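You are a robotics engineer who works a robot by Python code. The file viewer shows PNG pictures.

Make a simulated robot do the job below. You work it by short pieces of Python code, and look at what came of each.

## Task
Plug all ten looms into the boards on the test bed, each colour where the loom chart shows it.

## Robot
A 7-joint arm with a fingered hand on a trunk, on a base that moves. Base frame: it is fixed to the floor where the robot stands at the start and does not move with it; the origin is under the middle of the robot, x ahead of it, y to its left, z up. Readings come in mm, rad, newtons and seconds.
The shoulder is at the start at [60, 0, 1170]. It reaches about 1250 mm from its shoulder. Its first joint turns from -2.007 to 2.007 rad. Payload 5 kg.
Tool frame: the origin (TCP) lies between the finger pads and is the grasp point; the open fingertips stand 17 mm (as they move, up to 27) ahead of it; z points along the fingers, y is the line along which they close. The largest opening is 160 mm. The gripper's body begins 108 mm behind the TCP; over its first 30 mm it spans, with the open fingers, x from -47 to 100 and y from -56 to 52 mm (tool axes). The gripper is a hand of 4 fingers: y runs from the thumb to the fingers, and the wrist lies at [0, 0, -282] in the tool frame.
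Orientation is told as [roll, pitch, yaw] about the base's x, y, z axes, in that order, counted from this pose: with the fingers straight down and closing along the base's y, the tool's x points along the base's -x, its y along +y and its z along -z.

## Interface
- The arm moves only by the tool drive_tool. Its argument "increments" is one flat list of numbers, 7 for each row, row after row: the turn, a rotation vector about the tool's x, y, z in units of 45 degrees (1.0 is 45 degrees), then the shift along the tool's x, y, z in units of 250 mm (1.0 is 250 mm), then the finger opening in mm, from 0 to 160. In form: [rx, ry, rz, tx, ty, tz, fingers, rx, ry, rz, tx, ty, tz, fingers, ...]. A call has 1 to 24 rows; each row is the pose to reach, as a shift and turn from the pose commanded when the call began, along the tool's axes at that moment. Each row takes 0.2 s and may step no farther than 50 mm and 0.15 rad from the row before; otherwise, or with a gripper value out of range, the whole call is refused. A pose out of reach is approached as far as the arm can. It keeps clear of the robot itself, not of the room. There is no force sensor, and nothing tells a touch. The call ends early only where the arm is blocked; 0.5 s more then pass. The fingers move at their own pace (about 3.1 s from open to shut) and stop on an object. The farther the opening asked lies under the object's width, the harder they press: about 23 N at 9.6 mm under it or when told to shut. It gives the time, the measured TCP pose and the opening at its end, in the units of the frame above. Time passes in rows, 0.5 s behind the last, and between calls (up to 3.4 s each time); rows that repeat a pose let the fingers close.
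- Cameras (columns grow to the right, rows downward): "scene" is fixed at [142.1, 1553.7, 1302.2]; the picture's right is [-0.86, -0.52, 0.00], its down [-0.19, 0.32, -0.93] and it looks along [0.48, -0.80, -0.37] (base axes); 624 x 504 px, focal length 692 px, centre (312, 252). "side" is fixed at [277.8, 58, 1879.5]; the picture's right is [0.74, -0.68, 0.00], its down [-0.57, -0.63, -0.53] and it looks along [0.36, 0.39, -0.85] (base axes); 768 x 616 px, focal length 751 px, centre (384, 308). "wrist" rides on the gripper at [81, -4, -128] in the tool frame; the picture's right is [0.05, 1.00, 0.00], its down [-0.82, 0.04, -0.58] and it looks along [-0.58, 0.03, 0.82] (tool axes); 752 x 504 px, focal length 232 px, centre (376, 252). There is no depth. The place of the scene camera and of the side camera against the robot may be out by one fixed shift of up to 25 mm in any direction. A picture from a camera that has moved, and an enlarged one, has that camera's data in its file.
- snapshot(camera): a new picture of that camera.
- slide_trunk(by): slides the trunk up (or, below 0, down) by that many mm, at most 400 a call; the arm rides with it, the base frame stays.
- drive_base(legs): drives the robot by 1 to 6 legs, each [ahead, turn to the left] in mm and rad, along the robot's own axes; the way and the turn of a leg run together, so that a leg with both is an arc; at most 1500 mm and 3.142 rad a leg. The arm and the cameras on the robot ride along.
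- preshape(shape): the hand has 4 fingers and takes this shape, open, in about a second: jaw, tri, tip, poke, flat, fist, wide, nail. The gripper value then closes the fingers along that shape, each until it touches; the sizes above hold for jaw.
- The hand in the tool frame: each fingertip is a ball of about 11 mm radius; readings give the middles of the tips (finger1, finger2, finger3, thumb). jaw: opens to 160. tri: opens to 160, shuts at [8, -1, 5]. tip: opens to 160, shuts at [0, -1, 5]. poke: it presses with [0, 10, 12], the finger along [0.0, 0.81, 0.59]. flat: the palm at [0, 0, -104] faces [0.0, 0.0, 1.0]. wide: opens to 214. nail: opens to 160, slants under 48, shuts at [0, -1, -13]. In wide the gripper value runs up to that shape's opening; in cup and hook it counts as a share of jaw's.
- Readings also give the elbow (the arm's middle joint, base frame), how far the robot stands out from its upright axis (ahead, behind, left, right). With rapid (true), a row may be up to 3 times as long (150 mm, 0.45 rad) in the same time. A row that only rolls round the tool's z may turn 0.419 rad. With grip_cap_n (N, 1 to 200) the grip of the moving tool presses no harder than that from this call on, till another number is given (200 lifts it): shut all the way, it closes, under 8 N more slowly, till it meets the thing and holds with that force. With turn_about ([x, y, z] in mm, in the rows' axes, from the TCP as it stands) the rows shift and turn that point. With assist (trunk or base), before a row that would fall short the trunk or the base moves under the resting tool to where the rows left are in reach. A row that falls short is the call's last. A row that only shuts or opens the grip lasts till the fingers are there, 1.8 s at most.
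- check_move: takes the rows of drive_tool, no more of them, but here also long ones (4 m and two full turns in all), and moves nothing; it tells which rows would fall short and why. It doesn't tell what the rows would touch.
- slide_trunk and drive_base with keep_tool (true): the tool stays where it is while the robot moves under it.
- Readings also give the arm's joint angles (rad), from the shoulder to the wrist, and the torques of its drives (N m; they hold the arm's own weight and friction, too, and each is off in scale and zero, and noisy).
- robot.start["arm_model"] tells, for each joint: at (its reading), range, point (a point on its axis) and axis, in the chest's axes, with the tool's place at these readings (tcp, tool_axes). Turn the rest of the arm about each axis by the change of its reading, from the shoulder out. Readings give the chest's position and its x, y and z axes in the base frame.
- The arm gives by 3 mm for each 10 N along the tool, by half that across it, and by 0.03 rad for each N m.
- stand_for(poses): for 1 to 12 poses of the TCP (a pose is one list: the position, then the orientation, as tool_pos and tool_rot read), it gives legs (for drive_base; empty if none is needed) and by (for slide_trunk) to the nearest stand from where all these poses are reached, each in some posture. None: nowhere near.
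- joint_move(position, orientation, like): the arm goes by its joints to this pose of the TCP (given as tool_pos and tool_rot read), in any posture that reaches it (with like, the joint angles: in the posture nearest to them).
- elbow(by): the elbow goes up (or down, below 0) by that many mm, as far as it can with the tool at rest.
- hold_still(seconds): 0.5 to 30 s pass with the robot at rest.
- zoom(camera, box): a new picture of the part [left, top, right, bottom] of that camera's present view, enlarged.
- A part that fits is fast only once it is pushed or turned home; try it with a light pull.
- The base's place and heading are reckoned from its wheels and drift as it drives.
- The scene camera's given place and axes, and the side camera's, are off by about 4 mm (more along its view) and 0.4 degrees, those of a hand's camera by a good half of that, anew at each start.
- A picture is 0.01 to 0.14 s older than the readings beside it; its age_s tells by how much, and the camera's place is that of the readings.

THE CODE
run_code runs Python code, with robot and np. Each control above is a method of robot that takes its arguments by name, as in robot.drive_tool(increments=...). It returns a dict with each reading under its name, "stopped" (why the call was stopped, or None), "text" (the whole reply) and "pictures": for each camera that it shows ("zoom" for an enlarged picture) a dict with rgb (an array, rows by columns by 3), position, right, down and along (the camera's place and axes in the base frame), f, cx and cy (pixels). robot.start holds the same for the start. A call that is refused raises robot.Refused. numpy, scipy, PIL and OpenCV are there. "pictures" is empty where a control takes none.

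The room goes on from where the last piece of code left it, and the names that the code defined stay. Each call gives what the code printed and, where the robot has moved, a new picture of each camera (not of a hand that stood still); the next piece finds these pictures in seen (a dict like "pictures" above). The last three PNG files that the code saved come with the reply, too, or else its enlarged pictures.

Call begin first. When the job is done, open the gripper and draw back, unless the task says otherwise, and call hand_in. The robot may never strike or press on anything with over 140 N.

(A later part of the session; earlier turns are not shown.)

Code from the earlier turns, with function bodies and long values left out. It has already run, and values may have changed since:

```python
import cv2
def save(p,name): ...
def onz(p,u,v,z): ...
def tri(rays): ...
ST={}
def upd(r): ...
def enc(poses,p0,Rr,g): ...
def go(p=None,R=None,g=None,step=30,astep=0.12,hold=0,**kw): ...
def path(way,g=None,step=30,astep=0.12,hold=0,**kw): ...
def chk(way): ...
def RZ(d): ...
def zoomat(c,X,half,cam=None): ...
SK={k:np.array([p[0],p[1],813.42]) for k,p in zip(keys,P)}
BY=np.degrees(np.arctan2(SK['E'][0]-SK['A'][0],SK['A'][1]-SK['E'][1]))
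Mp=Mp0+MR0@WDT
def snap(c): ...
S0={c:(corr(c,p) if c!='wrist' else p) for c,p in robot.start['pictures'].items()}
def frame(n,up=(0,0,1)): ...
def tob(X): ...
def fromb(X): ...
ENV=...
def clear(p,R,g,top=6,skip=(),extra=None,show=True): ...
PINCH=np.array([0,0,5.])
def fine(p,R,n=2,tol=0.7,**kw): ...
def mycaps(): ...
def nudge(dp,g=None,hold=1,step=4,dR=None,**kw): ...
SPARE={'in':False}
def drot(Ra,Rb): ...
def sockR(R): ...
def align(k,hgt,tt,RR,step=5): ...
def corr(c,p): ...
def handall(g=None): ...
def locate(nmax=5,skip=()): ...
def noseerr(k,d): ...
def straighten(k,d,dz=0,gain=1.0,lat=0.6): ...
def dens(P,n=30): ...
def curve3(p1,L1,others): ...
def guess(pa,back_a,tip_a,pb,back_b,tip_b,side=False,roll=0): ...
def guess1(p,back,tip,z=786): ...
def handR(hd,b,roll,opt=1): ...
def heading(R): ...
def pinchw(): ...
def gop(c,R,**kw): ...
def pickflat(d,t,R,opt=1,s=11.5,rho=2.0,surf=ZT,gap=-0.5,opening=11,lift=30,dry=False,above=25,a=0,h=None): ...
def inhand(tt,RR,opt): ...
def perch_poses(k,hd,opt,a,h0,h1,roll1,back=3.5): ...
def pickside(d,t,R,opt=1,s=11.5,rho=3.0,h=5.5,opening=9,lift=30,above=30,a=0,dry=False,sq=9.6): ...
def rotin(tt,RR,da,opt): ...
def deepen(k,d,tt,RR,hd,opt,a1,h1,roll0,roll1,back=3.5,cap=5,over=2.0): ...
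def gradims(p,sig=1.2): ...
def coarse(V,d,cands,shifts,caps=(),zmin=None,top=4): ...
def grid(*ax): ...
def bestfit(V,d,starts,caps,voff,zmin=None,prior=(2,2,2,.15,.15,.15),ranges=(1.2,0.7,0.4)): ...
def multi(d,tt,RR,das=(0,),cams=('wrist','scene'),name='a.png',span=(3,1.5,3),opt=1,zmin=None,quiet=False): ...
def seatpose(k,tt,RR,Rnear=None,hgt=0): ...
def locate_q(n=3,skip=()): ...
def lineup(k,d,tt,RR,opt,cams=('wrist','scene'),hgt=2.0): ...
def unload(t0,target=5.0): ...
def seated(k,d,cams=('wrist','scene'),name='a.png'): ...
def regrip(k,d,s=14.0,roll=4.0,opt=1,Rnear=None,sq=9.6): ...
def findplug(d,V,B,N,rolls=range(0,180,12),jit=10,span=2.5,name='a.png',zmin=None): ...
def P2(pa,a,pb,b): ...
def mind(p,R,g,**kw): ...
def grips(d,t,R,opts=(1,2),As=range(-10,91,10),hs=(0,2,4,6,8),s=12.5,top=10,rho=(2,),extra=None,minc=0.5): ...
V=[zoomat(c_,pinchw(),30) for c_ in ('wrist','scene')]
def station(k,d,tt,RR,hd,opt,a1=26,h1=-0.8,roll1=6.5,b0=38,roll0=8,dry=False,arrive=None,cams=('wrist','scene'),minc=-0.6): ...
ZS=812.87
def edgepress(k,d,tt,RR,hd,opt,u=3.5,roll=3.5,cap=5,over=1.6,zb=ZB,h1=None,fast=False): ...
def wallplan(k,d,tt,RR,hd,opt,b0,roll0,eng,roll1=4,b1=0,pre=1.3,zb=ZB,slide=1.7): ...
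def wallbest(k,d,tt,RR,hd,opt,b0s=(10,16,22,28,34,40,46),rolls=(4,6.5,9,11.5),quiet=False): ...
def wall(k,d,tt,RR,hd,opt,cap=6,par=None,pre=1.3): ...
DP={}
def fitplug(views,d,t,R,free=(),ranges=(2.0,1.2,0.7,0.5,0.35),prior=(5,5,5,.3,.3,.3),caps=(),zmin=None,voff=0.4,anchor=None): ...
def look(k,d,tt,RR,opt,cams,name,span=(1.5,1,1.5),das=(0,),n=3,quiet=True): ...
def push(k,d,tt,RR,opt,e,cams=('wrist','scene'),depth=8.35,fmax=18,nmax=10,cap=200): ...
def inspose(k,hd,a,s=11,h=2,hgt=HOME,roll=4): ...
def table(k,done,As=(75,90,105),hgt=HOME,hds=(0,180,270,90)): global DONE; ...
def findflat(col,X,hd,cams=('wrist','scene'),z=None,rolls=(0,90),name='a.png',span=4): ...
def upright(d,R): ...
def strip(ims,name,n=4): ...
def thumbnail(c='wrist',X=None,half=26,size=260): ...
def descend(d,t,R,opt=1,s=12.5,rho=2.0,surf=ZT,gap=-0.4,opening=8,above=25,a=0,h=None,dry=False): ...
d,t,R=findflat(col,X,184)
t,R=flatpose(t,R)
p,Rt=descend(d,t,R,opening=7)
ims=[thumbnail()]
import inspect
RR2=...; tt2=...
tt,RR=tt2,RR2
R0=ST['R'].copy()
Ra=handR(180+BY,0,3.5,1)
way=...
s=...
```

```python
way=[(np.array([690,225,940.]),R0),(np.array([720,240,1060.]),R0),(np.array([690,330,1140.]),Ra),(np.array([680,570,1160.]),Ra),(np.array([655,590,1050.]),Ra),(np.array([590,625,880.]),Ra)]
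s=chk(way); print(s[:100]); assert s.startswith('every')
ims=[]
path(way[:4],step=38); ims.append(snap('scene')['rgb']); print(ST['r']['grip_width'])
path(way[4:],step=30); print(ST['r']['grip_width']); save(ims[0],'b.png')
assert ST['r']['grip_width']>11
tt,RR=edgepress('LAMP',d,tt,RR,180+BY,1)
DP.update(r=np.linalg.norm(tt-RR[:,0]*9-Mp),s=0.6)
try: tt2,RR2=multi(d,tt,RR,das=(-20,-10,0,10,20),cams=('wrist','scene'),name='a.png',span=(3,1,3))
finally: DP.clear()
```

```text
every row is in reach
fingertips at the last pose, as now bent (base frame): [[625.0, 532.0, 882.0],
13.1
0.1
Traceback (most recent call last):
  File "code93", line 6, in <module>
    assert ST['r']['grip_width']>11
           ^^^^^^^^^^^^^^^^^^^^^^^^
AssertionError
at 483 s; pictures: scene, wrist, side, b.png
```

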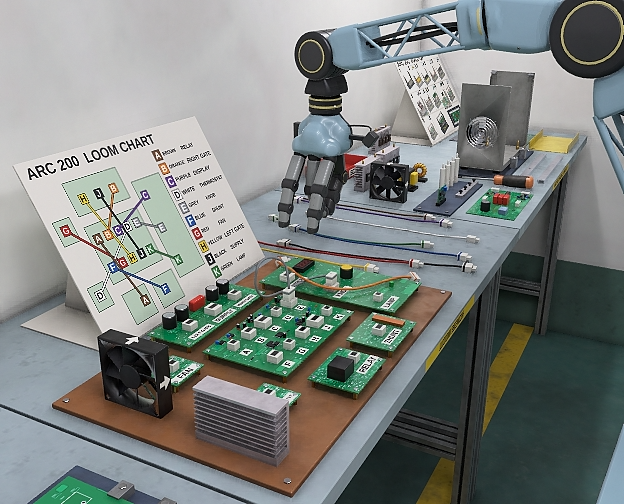

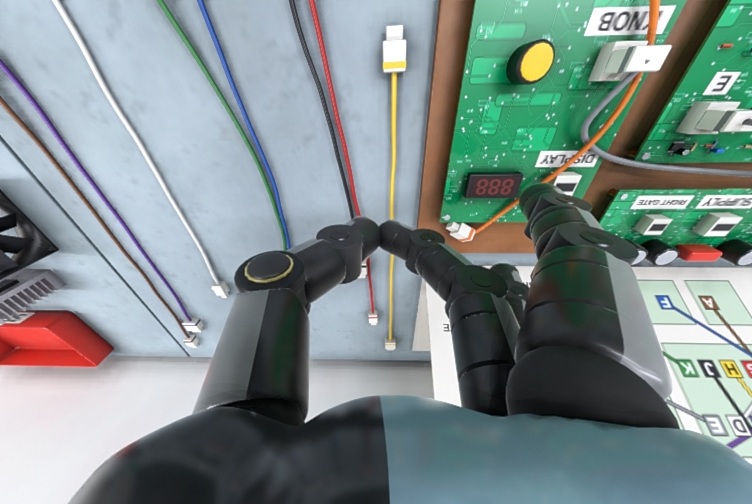

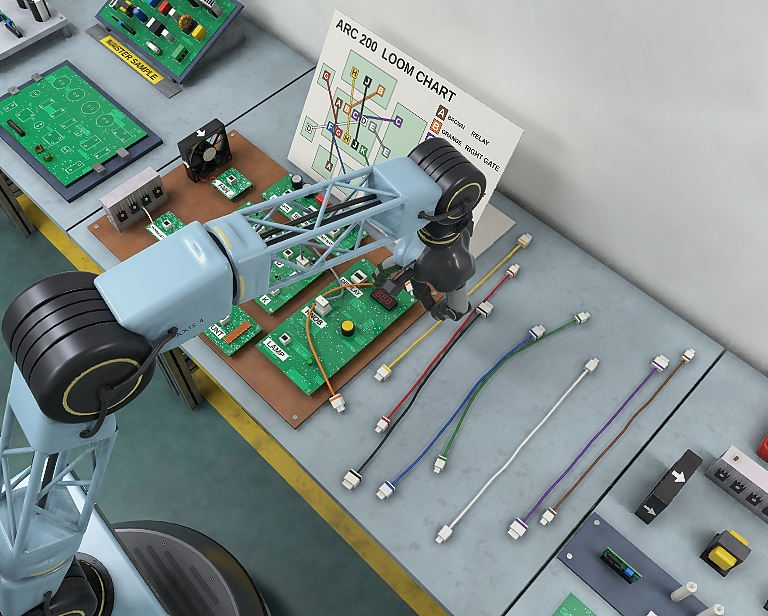

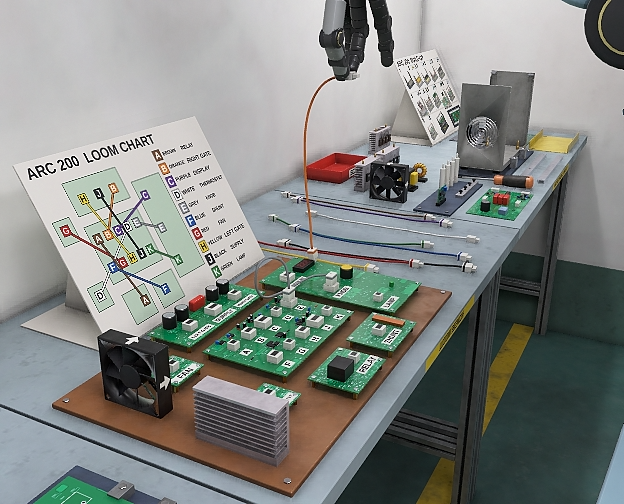

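```python
import types,builtins
used=set()
def names_of(co):
    s=set(co.co_names)
    for c in co.co_consts:
        if isinstance(c,types.CodeType): s|=names_of(c)
    return s
G_=globals()
fn={k:v for k,v in G_.items() if isinstance(v,types.FunctionType) and v.__globals__ is G_}
import dis
def gl(co):
    s={i.argval for i in dis.get_instructions(co) if i.opname=='LOAD_GLOBAL'}
    for c in co.co_consts:
        if isinstance(c,types.CodeType): s|=gl(c)
    return s
use={}
for k,v in fn.items():
    for n in gl(v.__code__):
        if n in G_ and not isinstance(G_[n],(types.FunctionType,types.ModuleType)): use.setdefault(n,[]).append(k)
print({k:v[:3] for k,v in use.items()})
print(sorted(fn))
print(ST['r']['tool_pos'],ST['r']['tool_rot'],ST['q'])
```

```text
{'robot': ['snap', 'zoom', 'run'], 'R0': ['rpy2R', 'R2rpy', 'TR'], 'Rot': ['rpy2R', 'R2rpy', 'rows_for'], 'ST': ['upd', 'rows_for', 'run'], 'S0': ['zoomat'], 'OBS': ['survey', 'resid'], 'SK': ['survey', 'clear', 'align'], 'keys': ['resid'], 'tags': ['resid'], 'MR': ['corr', '_corr'], 'WFIX': ['corr', 'multi', 'locate'], 'Mp': ['corr', '_corr', 'look'], 'Rc': ['rs'], 'ob': ['rs'], 'cam': ['rs'], 'DP': ['fitplug', 'look'], 'RAD': ['edge_pts_v'], 'B0': ['tob', 'fromb'], 'RB': ['tob', 'fromb', 'multi'], 'SPARE': ['handcaps', 'pick', 'handall'], 'DONE': ['clear', 'locate', 'table'], 'DIM': ['clear', 'table', 'findflat'], 'SZ': ['clear', 'locate', 'edgepress'], 'ENV': ['clear'], 'PINCH': ['pickpose', 'held', 'pick'], 'EZ': ['insR', 'sockR', 'inspose'], 'EX': ['insR'], 'AM': ['fk'], 'BY': ['sockR', 'inspose'], 'Mp0': ['_corr'], 'MR0': ['_corr'], 'FIX': ['_corr'], 'WK': ['_corr'], 'HOME': ['station'], 'HS': ['edgepress', 'wallplan'], 'ZS': ['edgepress', 'wallplan'], 'ZT': ['findflat'], 'LO': ['findflat']}
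['P2', 'R2rpy', 'RX', 'RY', 'RZ', 'T', 'TB', 'TR', '_corr', '_hc', 'align', 'bestfit', 'boxes', 'bpos', 'brief', 'camR', 'chk', 'clear', 'coarse', 'corr', 'crop', 'curve3', 'deepen', 'dens', 'descend', 'drot', 'edge_index', 'edge_pts', 'edge_pts_v', 'edgepress', 'enc', 'findflat', 'findplug', 'fine', 'fitplug', 'fk', 'flatpose', 'force', 'frame', 'fromb', 'go', 'gop', 'gradims', 'grid', 'gripR', 'grips', 'guess', 'guess1', 'handR', 'handall', 'handcaps', 'handpts', 'heading', 'held', 'hit_box', 'hit_caps', 'inhand', 'insR', 'inspose', 'lineup', 'locate', 'locate_q', 'look', 'mind', 'mouth', 'mouth2', 'multi', 'mycaps', 'nailz', 'names_of', 'nose_corners', 'noseerr', 'nudge', 'ony', 'onz', 'orth', 'overlay', 'path', 'perch_poses', 'pick', 'pickflat', 'pickpose', 'pickside', 'pinchw', 'plug_from_ends', 'plug_in_tool', 'proj', 'push', 'ray', 'rect', 'refit', 'regrip', 'resid', 'rotin', 'rows_for', 'rpy2R', 'rs', 'run', 'save', 'seated', 'seatpose', 'setcam', 'show', 'snap', 'sockR', 'station', 'straighten', 'strip', 'survey', 'swap', 'table', 'thumbnail', 'tips', 'tob', 'toolrect', 'tq', 'tri', 'turn', 'unload', 'unpack', 'upd', 'upright', 'visible', 'wall', 'wallbest', 'wallplan', 'where', 'wz', 'zoom', 'zoomat']
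[763.5, 484.3, 887.3] [-0.024, -0.001, 0.0] [ 0.08  0.4  -0.01  1.39 -0.02  1.34 -1.67]
at 483 s; pictures: none, as the robot has not moved
```

```python
R0=np.diag([-1.,1,-1])
import copy
PROT={k:copy.deepcopy(G_[k]) for k in 'R0 MR Mp B0 RB PINCH EZ EX EY BY Mp0 MR0 HOME ZS ZT ZB'.split() if k in G_ and k not in('MR','Mp')}
PFN=dict(fn)
def guard():
    for k,v in PROT.items():
        if not np.array_equal(np.array(G_[k],dtype=object if isinstance(v,dict) else None),np.array(v,dtype=object if isinstance(v,dict) else None)): raise RuntimeError('overwritten '+k)
    for k in PFN:
        if not callable(G_[k]): raise RuntimeError('overwritten '+k)
def run(poses,g=None,hold=0,**kw):
    guard()
    if g is not None: ST['g']=g
    poses=poses+[poses[-1]]*hold
    p0,Rr=ST['p'],ST['R']
    for i in range(0,len(poses),24):
        ch=poses[i:i+24]
        r=upd(robot.drive_tool(increments=enc(ch,p0,Rr,ST['g']),**kw))
        if r['stopped']:
            print('STOPPED',r['stopped']); raise RuntimeError(r['text'][:600])
        p0,Rr=ch[-1]
    return r
guard(); upd(ST['r']); print(ST['p'],ST['R'])
save(zoomat('side',fromb([0,-220,805]),150),'a.png'); save(zoomat('scene',fromb([0,-220,805]),160),'b.png')
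print(ENV)
```

```text
[763.5 484.3 887.3] [[-1.    0.    0.  ]
 [ 0.    1.   -0.02]
 [-0.   -0.02 -1.  ]]
{'table': (-243, 390, -1500, 1500, 740, 780.2), 'bed': (-209, 141, -286, 284, 780, 788.2), 'dispb': (-160, 90, -261, -138, 798, 802.9), 'mainb': (-101, 33, -110, 108, 798, 802.9), 'supb': (54, 133, -106, 102, 798, 802.9), 'relb': (-202, -129, 0, 97, 798, 802.9), 'shb': (-202, -129, -119, -20, 798, 802.9), 'fanb': (12, 66, 135, 195, 798, 802.9), 'thb': (-138, -84, 135, 195, 798, 802.9), 'fan': (-5, 88, 221, 248, 788, 880), 'hs': (-174, -63, 227, 257, 788, 858), 'relay': (-177, -147, 58, 88, 803, 824), 'knob': (-45, -22, -237, -214, 803, 821), 'disp': (42, 64, -245, -201, 803, 811), 'shunt': (-190, -138, -104, -90, 803, 809), 'mid': (-50, -30, -70, 60, 803, 810), 'far': (12, 30, -90, 90, 803, 810), 'led': (-124, -114, -230, -220, 803, 810), 'loosefan': (50, 157, -768, -733, 780, 875), 'plate': (-82, 12, -1000, -692, 780, 790), 'hs2': (170, 260, -1000, -780, 780, 850), 'posts': (-70, 0, -1000, -760, 780, 870), 'wall': (400, 500, -1500, 1500, 700, 2000), 'sA': (np.float64(-6.3543706968696565), np.float64(6.345629303130343), np.float64(73.61009677656428), np.float64(86.31009677656427), 803, 812.87), 'sB': (np.float64(-8.149554076208391), np.float64(8.15044592379161), np.float64(31.828526548438397), np.float64(48.128526548438394), 803, 812.87), 'sC': (np.float64(-10.0), np.float64(10.0), np.float64(-10.0), np.float64(10.0), 803, 812.87), 'sD': (np.float64(-6.352614261203554), np.float64(6.347385738796445), np.float64(-46.32011607909054), np.float64(-33.620116079090536), 803, 812.87), 'sE': (np.float64(-10.004370696869659), np.float64(9.995629303130341), np.float64(-89.94657703266599), np.float64(-69.94657703266599), 803, 812.87), 'sF': (np.float64(-76.10709656307868), np.float64(-59.80709656307868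), np.float64(71.814053588195), np.float64(88.114053588195), 803, 812.87), 'sG': (np.float64(-74.31427644827198), np.float64(-61.61427644827199), np.float64(33.63793771850398), np.float64(46.33793771850398), 803, 812.87), 'sH': (np.float64(-76.11910125065397), np.float64(-59.819101250653965), np.float64(-8.14334121239189), np.float64(8.15665878760811), 803, 812.87), 'sJ': (np.float64(-77.96507975504235), np.float64(-57.96507975504235), np.float64(-49.97498526753113), np.float64(-29.97498526753113), 803, 812.87), 'sK': (np.float64(-74.31164867237747), np.float64(-61.61164867237748), np.float64(-86.3015188188754), np.float64(-73.6015188188754), 803, 812.87), 'sRELAY': (np.float64(-170.18582195433663), np.float64(-157.48582195433664), np.float64(23.617115919377248), np.float64(36.317115919377244), 803, 812.87), 'sSHUNT': (np.float64(-172.07049170588385), np.float64(-155.77049170588384), np.float64(-68.13042313448818), np.float64(-51.83042313448818), 803, 812.87), 'sLAMP': (np.float64(-125.26930838694923), np.float64(-112.56930838694925), np.float64(-171.25646731214843), np.float64(-158.55646731214844), 803, 812.87), 'sKNOB': (np.float64(-43.992382370907436), np.float64(-23.992382370907436), np.float64(-174.86089334485928), np.float64(-154.86089334485928), 803, 812.87), 'sDISPLAY': (np.float64(40.95061715752909), np.float64(60.95061715752909), np.float64(-174.87979254634382), np.float64(-154.87979254634382), 803, 812.87), 'sRGATE': (np.float64(82.74998270733612), np.float64(99.04998270733613), np.float64(-68.09178579592674), np.float64(-51.79178579592674), 803, 812.87), 'sSUPPLY': (np.float64(80.94123389004903), np.float64(100.94123389004903), np.float64(-9.992544699688374), np.float64(10.007455300311626), 803, 812.87), 'sLGATE': (np.float64(82.77898489354793), np.float64(99.07898489354794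), np.float64(51.81545843786534), np.float64(68.11545843786534), 803, 812.87), 'sFAN': (np.float64(34.61387636458116), np.float64(47.31387636458116), np.float64(158.54287683299626), np.float64(171.24287683299625), 803, 812.87), 'sTHERMO': (np.float64(-115.27085709939797), np.float64(-102.57085709939798), np.float64(158.5824469363737), np.float64(171.2824469363737), 803, 812.87), 'cap-70': (113, 130, -78.5, -61.5, 803, 822.2), 'cap-46': (113, 130, -54.5, -37.5, 803, 822.2), 'cap46': (113, 130, 37.5, 54.5, 803, 822.2), 'cap70': (113, 130, 61.5, 78.5, 803, 822.2), 'redcap': (116, 127, -15, 15, 803, 820)}
at 483 s; pictures: a.png, b.png
```

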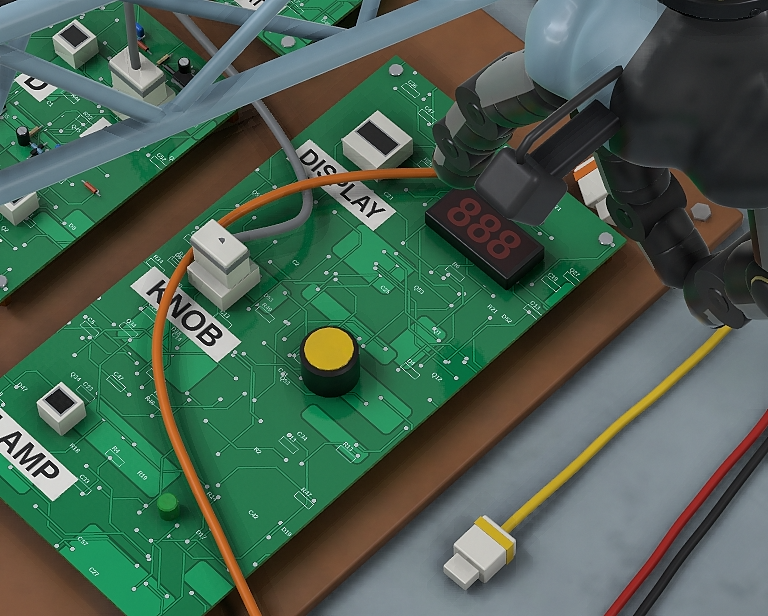

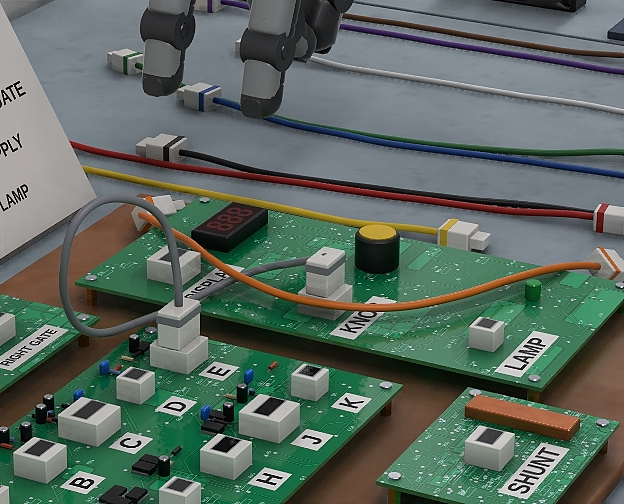

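```python
SPARE['in']=False
X=tri([(S0['side'],(337,403)),(S0['scene'],(415,277))]) if False else None
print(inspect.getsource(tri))
Xs=onz(S0['side'],(337,403),795); print(Xs,tob(Xs))
Rh=handR(250,0,2,1)
way=[(ST['p']+[0,0,40],ST['R']),(np.array([690,500,930.]),handR(305,0,2,1)),(Xs+[0,0,75],Rh)]
print(chk(way)[:40]); path(way,g=30,step=30,hold=1,grip_cap_n=200)
V=[zoomat(c,Xs,35) for c in('wrist','scene','side')]
for v,n in zip(V,'abc'): save(v,n+'.png')
```

```text
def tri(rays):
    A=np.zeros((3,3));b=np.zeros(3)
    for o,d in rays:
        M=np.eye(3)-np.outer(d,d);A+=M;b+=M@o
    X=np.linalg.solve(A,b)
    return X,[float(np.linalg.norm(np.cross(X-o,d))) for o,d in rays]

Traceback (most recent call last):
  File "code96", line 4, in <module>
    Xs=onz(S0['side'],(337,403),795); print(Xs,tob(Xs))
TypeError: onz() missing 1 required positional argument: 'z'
at 483 s; pictures: none, as the robot has not moved
```

```python
Xs=onz(S0['side'],337,403,795); print(Xs,tob(Xs))
Rh=handR(250,0,2,1)
way=[(ST['p']+[0,0,40],ST['R']),(np.array([690,500,930.]),handR(305,0,2,1)),(Xs+[0,0,75],Rh)]
s=chk(way); assert s.startswith('every'),s
path(way,g=30,step=30,hold=1,grip_cap_n=200)
V=[zoomat(c,Xs,35) for c in('wrist','scene','side')]
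for v,n in zip(V,'abc'): save(v,n+'.png')
```

```text
[568.42 494.15 795.  ] [-134.62 -302.8   795.  ]
at 487 s; pictures: scene, wrist, side, a.png, b.png, c.png
```

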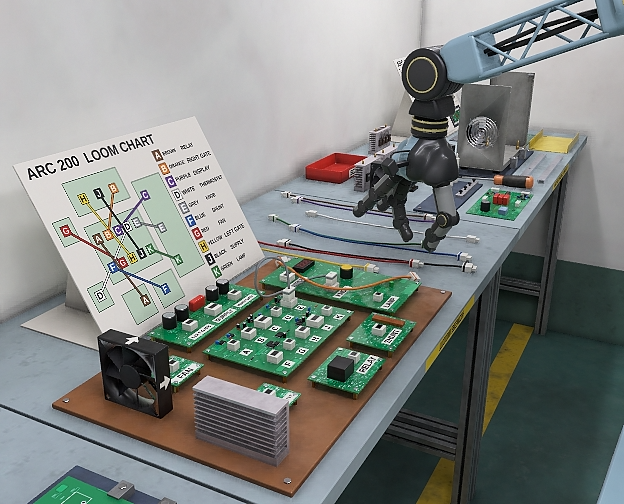

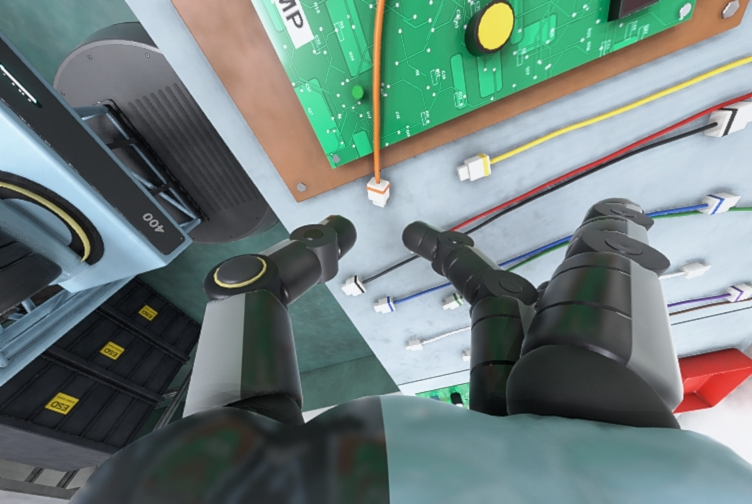

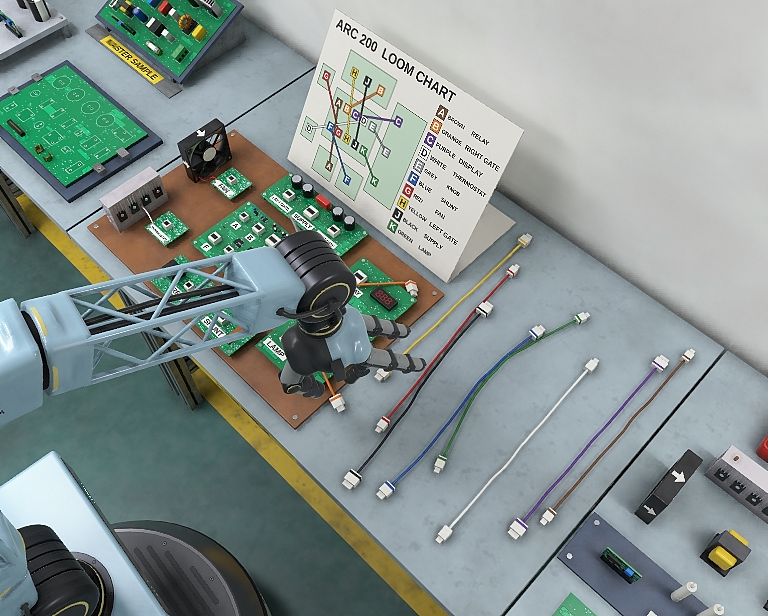

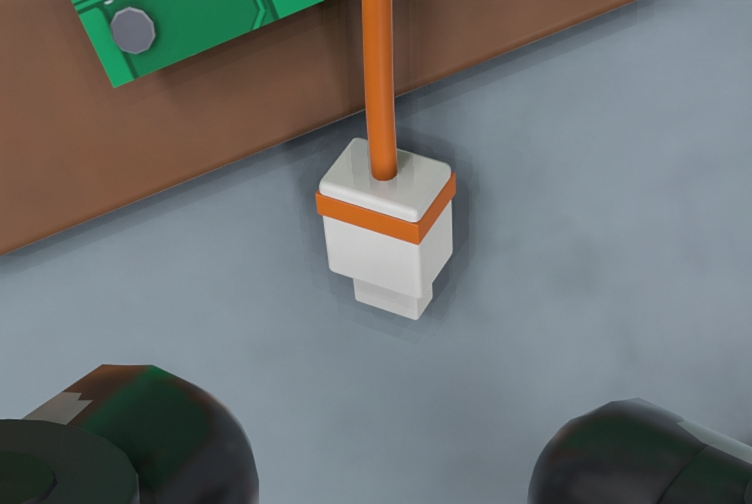

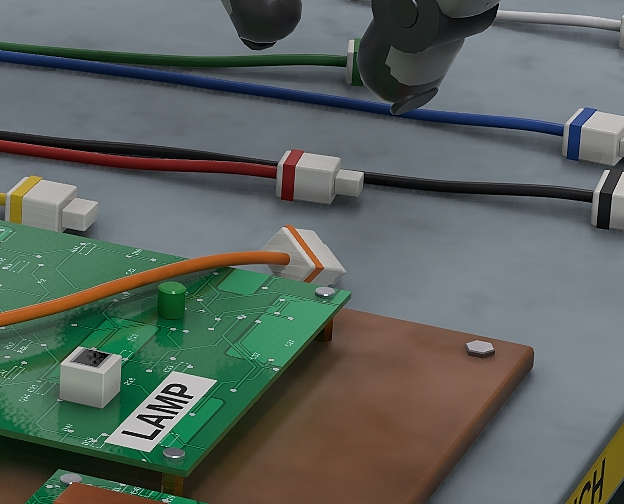

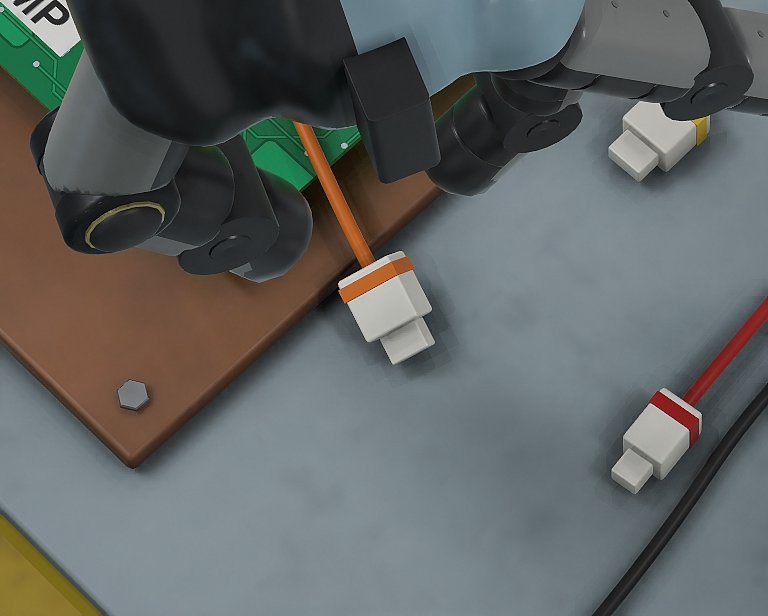

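```python
Bk=P2(V[0],(383,176),V[1],(288,258)); Nn=P2(V[0],(394,303),V[2],(412,351)); print(Bk,Nn,np.linalg.norm(Bk-Nn))
t,R=findplug(d,V,Bk,Nn)
grips(d,t,R,top=14,rho=(2,-4,8))
```

```text
[572.71 505.11 795.98] [567.89 482.35 788.28] 24.50370257664327
bed [-133.78 -307.73  789.36] heading -102 slant 21 roll 31 [0.95, 0.7, 0.91]
at 487 s; pictures: a.png
```

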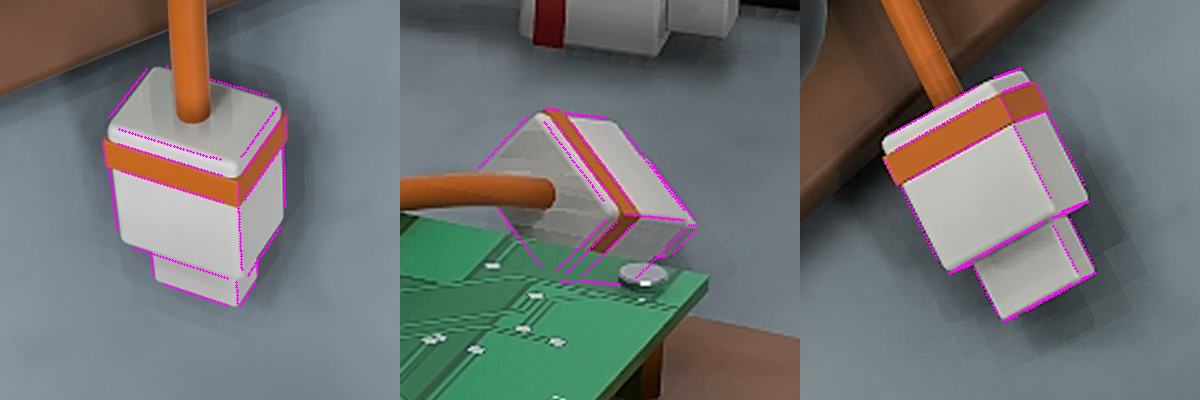

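```python
def gsearch(d,t,R,opts=(1,),dhs=(-16,-8,0,8,16),rolls=(-20,-10,0,10,20),bs=(-30,-15,0,15),ss=(9,11,13),gopen=26,top=12,extra=None,minc=0.2,wr=0.1,wa=0.02):
    out=[]; hd0=heading(R)
    for opt in opts:
      for dh in dhs:
        for ro in rolls:
          for b in bs:
            Rt=handR(hd0+dh,b,ro,opt); y=R.T@Rt[:,1]; mis=np.degrees(np.arccos(min(1,abs(y[1]))))
            for s in ss:
                c=t-R[:,0]*s
                for h in (0,1.5,3,4.5,6,7.5):
                    p=c+[0,0,h]-Rt@PINCH; SPARE['in']=False; m=mind(p,Rt,gopen,extra=extra)
                    if m[0]<minc: continue
                    SPARE['in']=True; m2=mind(p,Rt,d['W']-2,extra=extra)
                    if m2[0]<minc: continue
                    a=inhand(Rt.T@(t-p),Rt.T@R,opt)[0]
                    out.append((round(h+wr*mis+0.3*abs(s-11.5)-wa*a,2),opt,dh,ro,b,s,h,'mis %.0f a %.0f'%(mis,a),m,m2)); break
    out.sort()
    for o in out[:top]: print(o)
    return out
o=gsearch(d,t,R,rolls=(0,6,12,18,24),dhs=(-8,0,8,16,24))
```

```text
(np.float64(7.85), 1, 8, 6, 0, 9, 4.5, 'mis 30 a 20', (0.8, 'bed', 'ttip'), (1.4, 'table', 'tnail'))
(np.float64(8.08), 1, 16, 6, 15, 11, 4.5, 'mis 35 a 5', (0.3, 'table', 'tnail'), (0.8, 'table', 'tnail'))
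(np.float64(8.45), 1, 8, 6, -15, 11, 6, 'mis 30 a 35', (0.8, 'bed', 'ttip'), (1.2, 'bed', 'spn30'))
(np.float64(8.67), 1, 24, 6, 15, 11, 4.5, 'mis 41 a 5', (0.3, 'table', 'tnail'), (0.4, 'dispb', 'spn30'))
(np.float64(8.75), 1, 8, 6, -15, 13, 6, 'mis 30 a 35', (0.3, 'bed', 'ttip'), (1.2, 'bed', 'ttip'))
(np.float64(8.75), 1, 8, 6, 0, 11, 6, 'mis 30 a 20', (0.7, 'bed', 'tnail'), (1.5, 'bed', 'tnail'))
(np.float64(8.92), 1, 16, 12, 0, 11, 6, 'mis 31 a 18', (0.3, 'table', 'tnail'), (1.5, 'table', 'tnail'))
(np.float64(8.97), 1, 24, 6, 15, 13, 4.5, 'mis 41 a 5', (1.0, 'bed', 'fnail'), (0.4, 'bed', 'fnail'))
(np.float64(9.05), 1, 8, 6, -15, 9, 6, 'mis 30 a 35', (1.0, 'table', 'tnail'), (0.5, 'bed', 'spn30'))
(np.float64(9.22), 1, 16, 12, 0, 13, 6, 'mis 31 a 18', (0.9, 'bed', 'ttip'), (1.7, 'bed', 'ttip'))
(np.float64(9.52), 1, 0, 6, -30, 13, 7.5, 'mis 26 a 51', (0.2, 'bed', 'ttip'), (1.2, 'bed', 'ttip'))
(np.float64(9.52), 1, 0, 6, -15, 11, 7.5, 'mis 26 a 36', (0.3, 'bed', 'ttip'), (1.5, 'bed', 'ttip'))
at 487 s; pictures: none, as the robot has not moved
```

```python
def gsearch(d,t,R,opts=(1,),dhs=(-16,-8,0,8,16),rolls=(-20,-10,0,10,20),bs=(-30,-15,0,15),ss=(9,11,13),gopen=26,top=12,extra=None,minc=0.0,wr=0.1,wa=0.02,spare=False,hs=(0,1,2,3,4,5,6,7,8,9)):
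    out=[]; hd0=heading(R)
    for opt in opts:
      for dh in dhs:
        for ro in rolls:
          for b in bs:
            Rt=handR(hd0+dh,b,ro,opt); y=R.T@Rt[:,1]; mis=np.degrees(np.arccos(min(1,abs(y[1]))))
            for s in ss:
                c=t-R[:,0]*s
                for h in hs:
                    p=c+[0,0,h]-Rt@PINCH; SPARE['in']=False; m=mind(p,Rt,gopen,extra=extra)
                    if m[0]<minc: continue
                    SPARE['in']=spare; m2=mind(p,Rt,d['W']-2,extra=extra)
                    if m2[0]<minc: continue
                    SPARE['in']=True; m3=mind(p,Rt,d['W']-2,extra=extra)
                    a=inhand(Rt.T@(t-p),Rt.T@R,opt)[0]
                    out.append((round(float(h+wr*mis+0.3*abs(s-11.5)-wa*a),2),opt,dh,ro,b,s,h,'mis %.0f a %.0f'%(mis,a),m,m3)); break
    out.sort(); SPARE['in']=False
    for o in out[:top]: print(o)
    return out
o=gsearch(d,t,R,rolls=(-3,0,3),dhs=(0,8,16),bs=(-10,0,10),ss=(9,10.5,12),gopen=24.5)
```

```text
(3.69, 1, 16, 0, 0, 12, 0, 'mis 40 a 22', (0.1, 'table', 'fnail'), (-4.5, 'bed', 'sp30'))
(4.82, 1, 8, 0, 0, 9, 1, 'mis 35 a 21', (0.1, 'table', 'fnail'), (-4.5, 'bed', 'sp30'))
(4.84, 1, 16, 0, 0, 10.5, 1, 'mis 40 a 22', (0.6, 'table', 'fnail'), (-4.1, 'bed', 'spn30'))
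(4.89, 1, 16, 0, 10, 12, 1, 'mis 40 a 12', (0.3, 'table', 'tnail'), (-3.7, 'dispb', 'sp30'))
(5.17, 1, 8, 0, -10, 10.5, 2, 'mis 35 a 31', (0.1, 'bed', 'ttip'), (-8.2, 'bed', 'sp30'))
(5.27, 1, 8, -3, -10, 12, 2, 'mis 38 a 31', (0.4, 'table', 'fnail'), (-12.7, 'bed', 'sp30'))
(5.29, 1, 16, 0, 0, 9, 1, 'mis 40 a 22', (0.1, 'table', 'fnail'), (-4.5, 'bed', 'sp30'))
(5.37, 1, 8, 0, 0, 10.5, 2, 'mis 35 a 21', (0.2, 'bed', 'ttip'), (-5.1, 'bed', 'spn30'))
(5.48, 1, 16, 3, 0, 12, 2, 'mis 37 a 21', (0.8, 'table', 'tnail'), (-4.2, 'dispb', 'sp30'))
(5.62, 1, 8, -3, 0, 10.5, 2, 'mis 38 a 21', (0.6, 'table', 'fnail'), (-8.0, 'bed', 'sp30'))
(5.62, 1, 8, 0, -10, 9, 2, 'mis 35 a 31', (0.2, 'table', 'tnail'), (-8.8, 'bed', 'sp30'))
(5.63, 1, 16, 3, 0, 10.5, 2, 'mis 37 a 21', (0.3, 'table', 'tnail'), (-2.8, 'dispb', 'sp30'))
at 487 s; pictures: none, as the robot has not moved
```

```python
def grab(d,t,R,Rt,c,g,cap=8,lift=30,above=30,fitd=None):
    """open approach to pinch point c, close and lift before the spare fingers come in"""
    SPARE['in']=False; p=c-Rt@PINCH
    go(p+[0,0,above],Rt,g=g,step=30,hold=1,grip_cap_n=200); go(p+[0,0,17],Rt,step=8,hold=1); fine(p+[0,0,17],Rt,tol=0.8)
    w=zoomat('wrist',t,30); _,t2,R2,q=fitplug([w],d,t,R,caps=mycaps(),prior=(2,2,2,.02,.02,.02))
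    e=t2-t; al=w['along']; e-=al*(e@al); print('camera offset',e,q)
    if q[0]<0.5 or np.linalg.norm(e)>3.5: e*=0
    nudge(p+e-w['tp'],step=4,hold=1)
    P0,R0_=ST['p'],ST['R']; ST['g']=0; n=int(np.ceil((g-d['W']+3)/4.5))+2
    run([(P0+R[:,0]*0.15*(i%2*2-1),R0_) for i in range(n)]+[(P0+[0,0,z],R0_) for z in (2,6,12,20,lift)],hold=0,grip_cap_n=cap)
    print('closed',ST['r']['grip_width']); SPARE['in']=True
    return Rt.T@(t-p),Rt.T@R
Rt=handR(heading(R)+12,0,2,1); c=t-R[:,0]*11.5+[0,0,1.8]; SPARE['in']=False; clear(c-Rt@PINCH,Rt,24.5)
tt,RR=grab(d,t,R,Rt,c,24.5,cap=12)
tp_=ST['p']+ST['R']@tt
V=[zoomat(c_,tp_,30) for c_ in('wrist','scene','side')]
strip([thumbnail(c_,size=400) for c_ in('wrist','scene','side')],'a.png',3)
```

```text
[(0.4, 'bed', 'ttip'), (0.9, 'table', 'tnail'), (2.0, 'bed', 'tnail'), (2.5, 'table', 'fnail'), (3.5, 'table', 'ttip'), (12.3, 'dispb', 'sp30')]
camera offset [1.3  0.02 0.07] [0.89]
closed 16.8
at 495 s; pictures: scene, wrist, side, a.png
```

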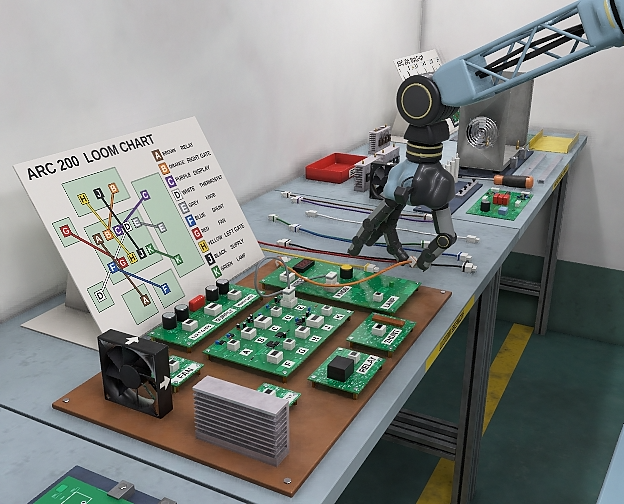

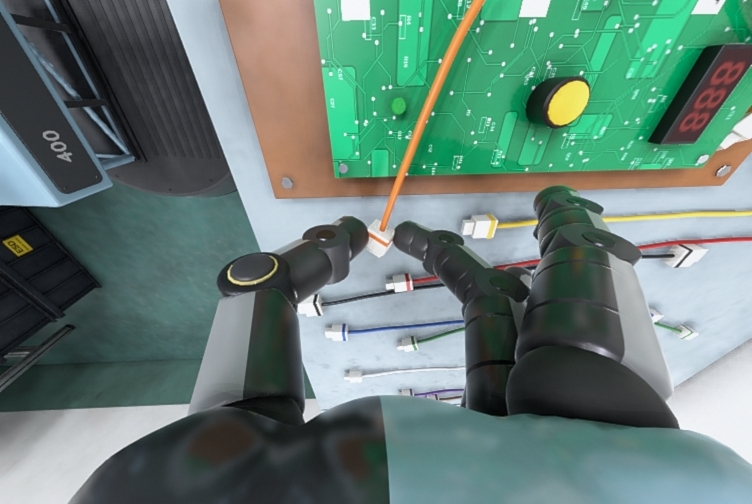

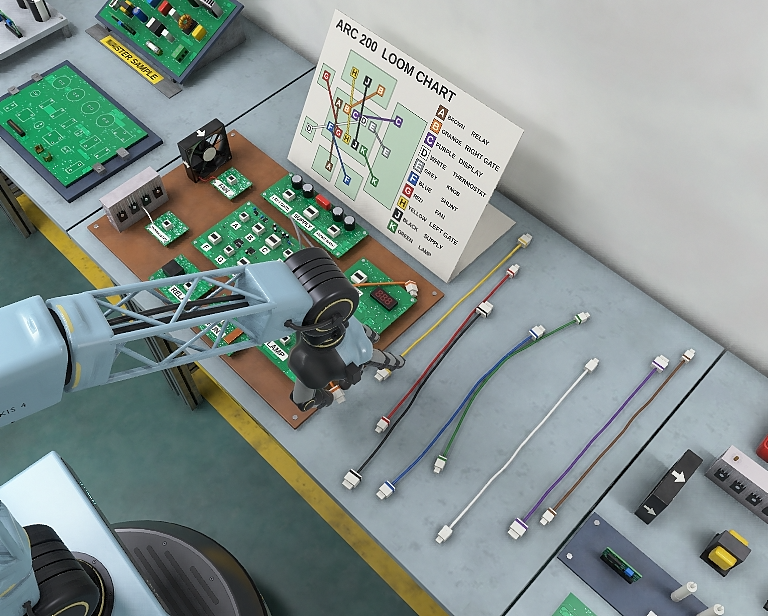

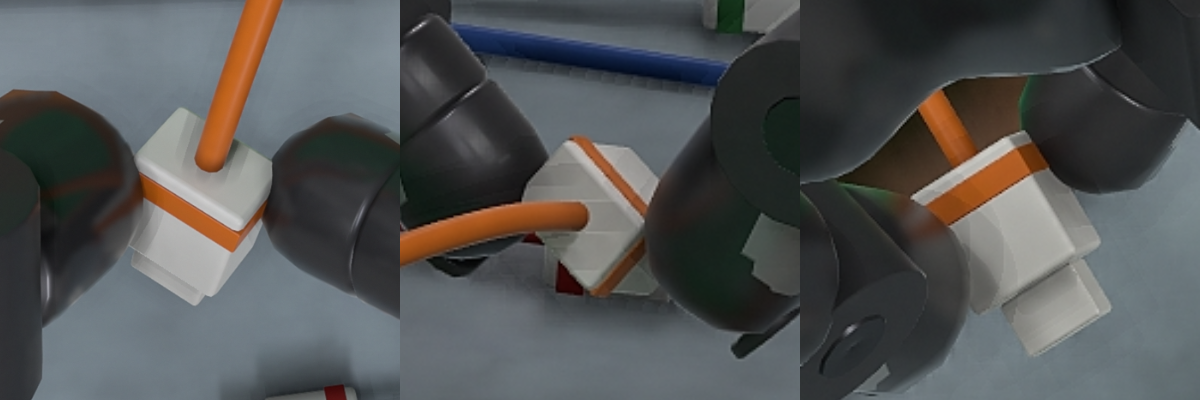

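```python
tt,RR=multi(d,tt,RR,das=(-6,0,6),cams=('wrist','scene','side'),name='b.png',span=(2,2,2))
a0,pin=inhand(tt,RR,1)
hd=180+BY; Ra=handR(hd,-a0,3.5,1); Rp=Ra@RR
print('plug at LAMP: heading %.0f slant %.0f roll %.0f'%(heading(Rp),np.degrees(np.arcsin(-Rp[2,0])),np.degrees(np.arctan2(Rp[2,1],Rp[2,2]))))
c=SK['LAMP']+RZ(hd)[:,0]*2.0; c[2]=ZS+5.75
clear(c+[0,0,1]-Ra@PINCH,Ra,14); print(chk([(c+[0,0,30]-Ra@PINCH,Ra)])[:30])
```

```text
bed [-132.26 -308.37  819.49] n [-0.2  -0.92 -0.35] [0.93, 0.85, 0.82] a=20.2 pinch [-12.18   0.34   1.77] y [-0.15  0.84 -0.52] g 16.8
plug at LAMP: heading 175 slant 1 roll 35
[(0.7, 'dispb', 'tnail'), (2.1, 'sLAMP', 'ttip'), (2.2, 'dispb', 'sp30'), (2.3, 'sLAMP', 'ftip'), (3.3, 'dispb', 'fnail'), (14.2, 'bed', 'spn30')]
every row is in reach
fingerti
at 495 s; pictures: scene, wrist, side, b.png
```

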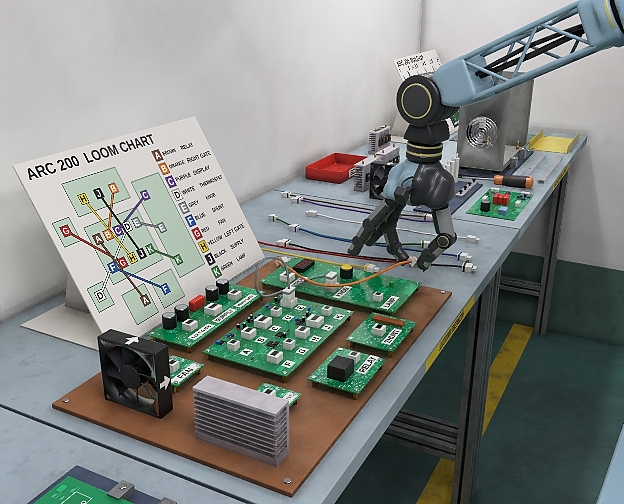

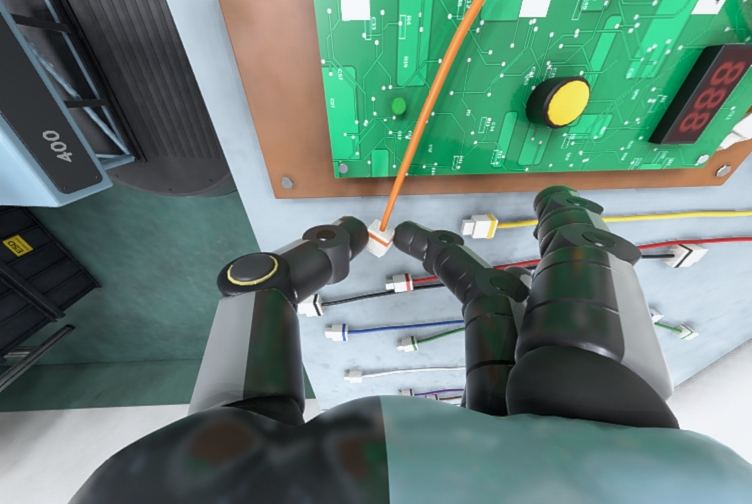

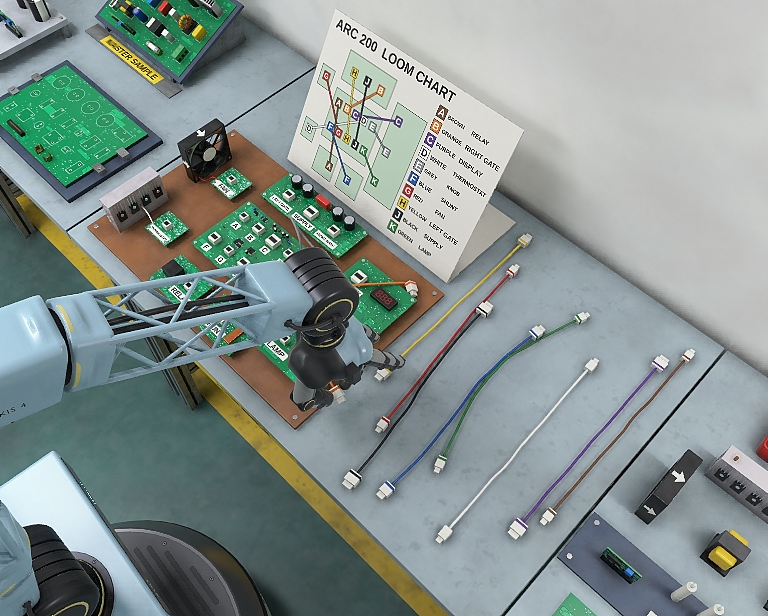

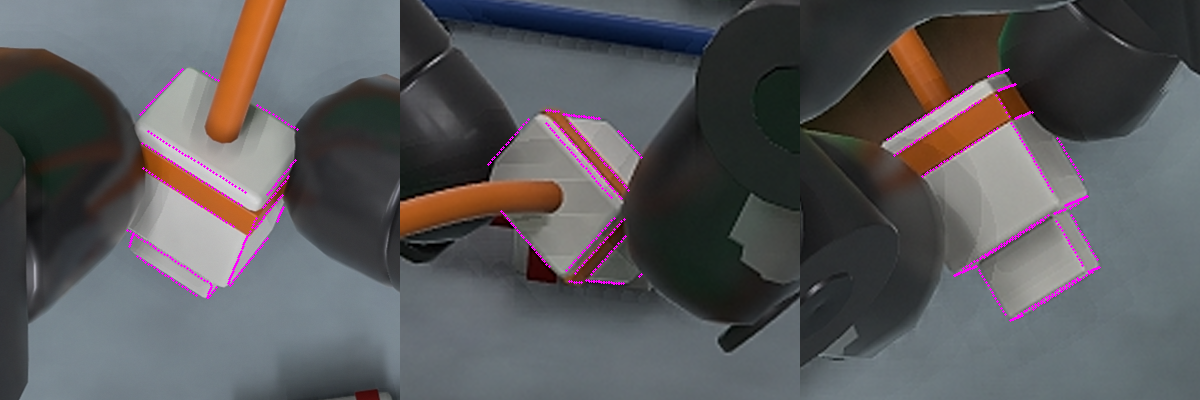

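```python
hd=180+BY; n_=RZ(hd)[:,0]; w_=RZ(hd)[:,1]
c=SK['LAMP']-n_*0.5; c[2]=ZS
way=[(ST['p']+[0,10,60],ST['R']),(np.array([590,580,920.]),handR(225,-10,3.5,1)),(c+[0,0,45]-Ra@PINCH,Ra)]
path(way,step=22,hold=0); gop(c-w_*2+[0,0,15],Ra,step=6,hold=1); print(ST['r']['grip_width'])
locate_q(2,skip=('LAMP',)); w=snap('wrist'); ow=w['tp']-ST['p']; print(ow)
ims=[thumbnail('wrist',size=300),thumbnail('scene',size=300)]
gop(c-w_*2+[0,0,11.5]-ow,Ra,step=3,hold=0,g=0,grip_cap_n=4)
gop(c+w_*1.2+[0,0,5.8]-ow,Ra,step=1.0,hold=2); print(ST['r']['grip_width'],pinchw()+ow-c)
ims+=[thumbnail('wrist',size=300),thumbnail('scene',size=300)]
nudge([0,0,2],hold=1,grip_cap_n=14); nudge([0,0,14],step=5,hold=1)
strip(ims,'b.png',4)
Rp=frame(n_); RR=Ra.T@Rp; tt=PINCH+RR@[12,0,-1.5]
tt,RR=multi(d,tt,RR,das=(-8,0,8),cams=('wrist','scene'),name='a.png',span=(2.5,2,2.5))
```

```text
16.9
[-1.61 -0.37 -0.32]
15.1 [ 0.59 -1.56  5.12]
bed [-128.98 -167.38  834.09] n [-1.   -0.01 -0.04] [0.83, 0.9] a=22.4 pinch [-13.19  -0.3    0.21] y [0.01 1.   0.04] g 14.4
at 505 s; pictures: scene, wrist, side, b.png, a.png
```

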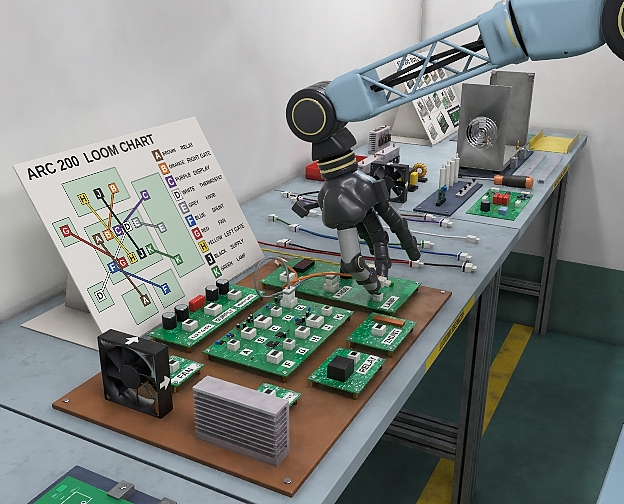

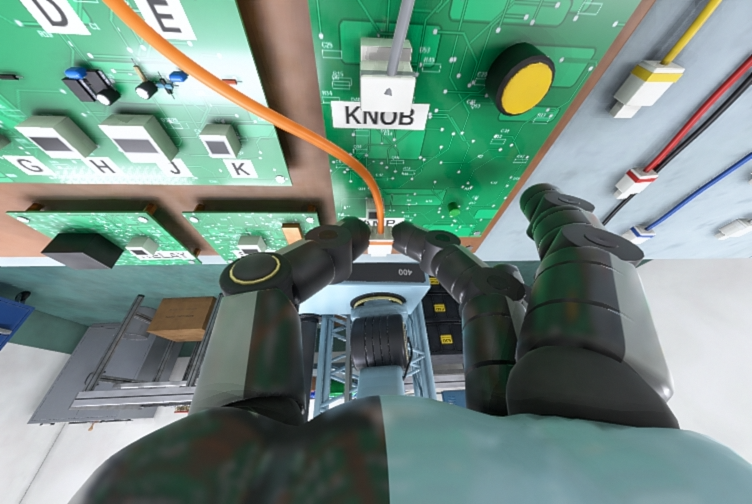

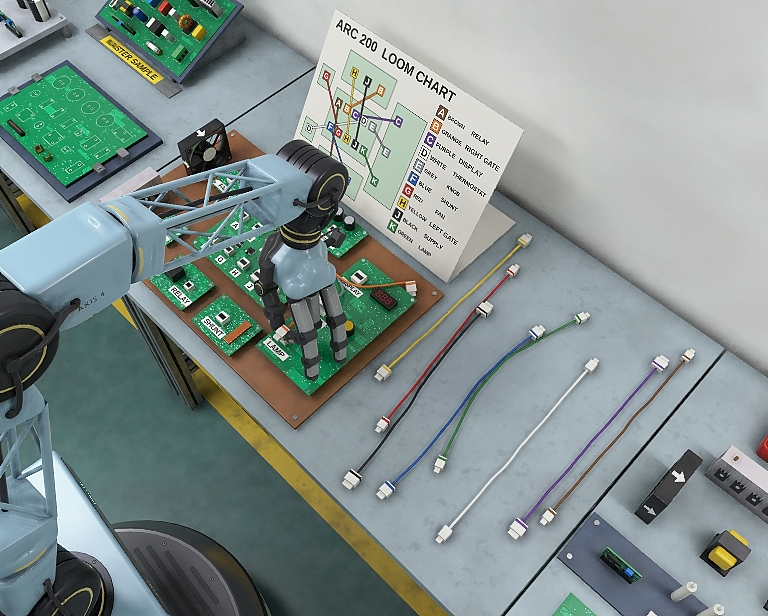

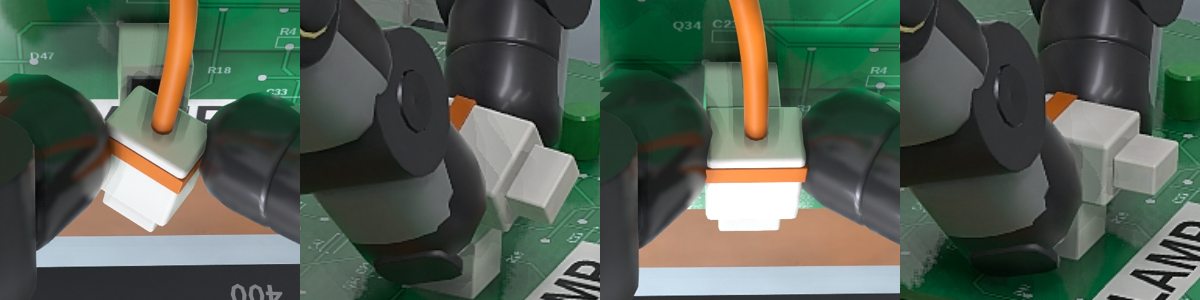

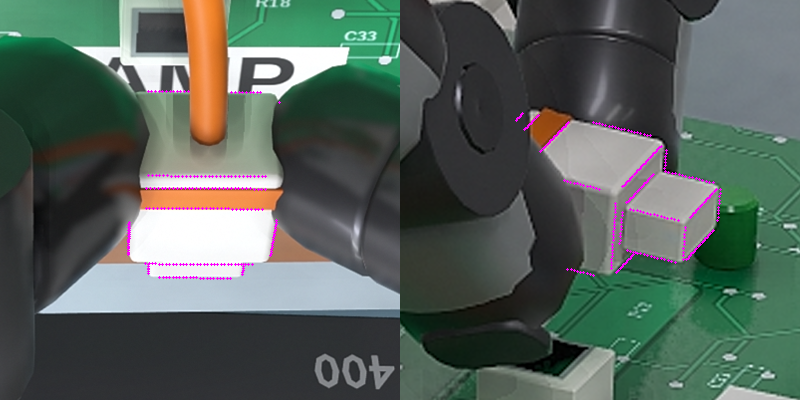

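```python
tt,RR=wall('LAMP',d,tt,RR,180+BY,1)
tt,RR=multi(d,tt,RR,das=(-12,-6,0,6),cams=('wrist','scene'),name='a.png',span=(2.5,1.5,2.5))
save(zoomat('scene',fromb([0,-150,830]),150),'b.png')
```

```text
wall (40, 4, 2.8, (2.1, 'dispb', 'sp-30'), 2.8, 55)
wall (34, 4, 2.8, (3.3, 'dispb', 'sp-30'), 2.8, 49)
Traceback (most recent call last):
  File "code104", line 1, in <module>
    tt,RR=wall('LAMP',d,tt,RR,180+BY,1)
          ~~~~^^^^^^^^^^^^^^^^^^^^^^^^^
  File "code71", line 32, in wall
    c0,Ra=P[0]; s=chk([(c0+[0,0,14]-Ra@PINCH,Ra),(c0-Ra@PINCH,Ra),(P[len(P)//2][0]-P[len(P)//2][1]@PINCH,P[len(P)//2][1]),(P[-1][0]-P[-1][1]@PINCH,P[-1][1])]); assert s.startswith('every'),s
                                                                                                                                                                       ~~~~~~~~~~~~^^^^^^^^^
AssertionError: would fall short: row 2 (row 2: the arm would meet the robot's body; short by 1.0 mm and 0.052 rad; another posture of the arm reaches the last pose; with assist the robot looks for a place from which the rows are in reach)
fingertips at the last pose, as now bent (base frame): [[616.0, 542.0, 838.0], [581.0, 618.0, 831.0], [557.0, 538.0, 838.0], [579.0, 652.0, 831.0]]
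at 505 s; pictures: scene, wrist, side
```

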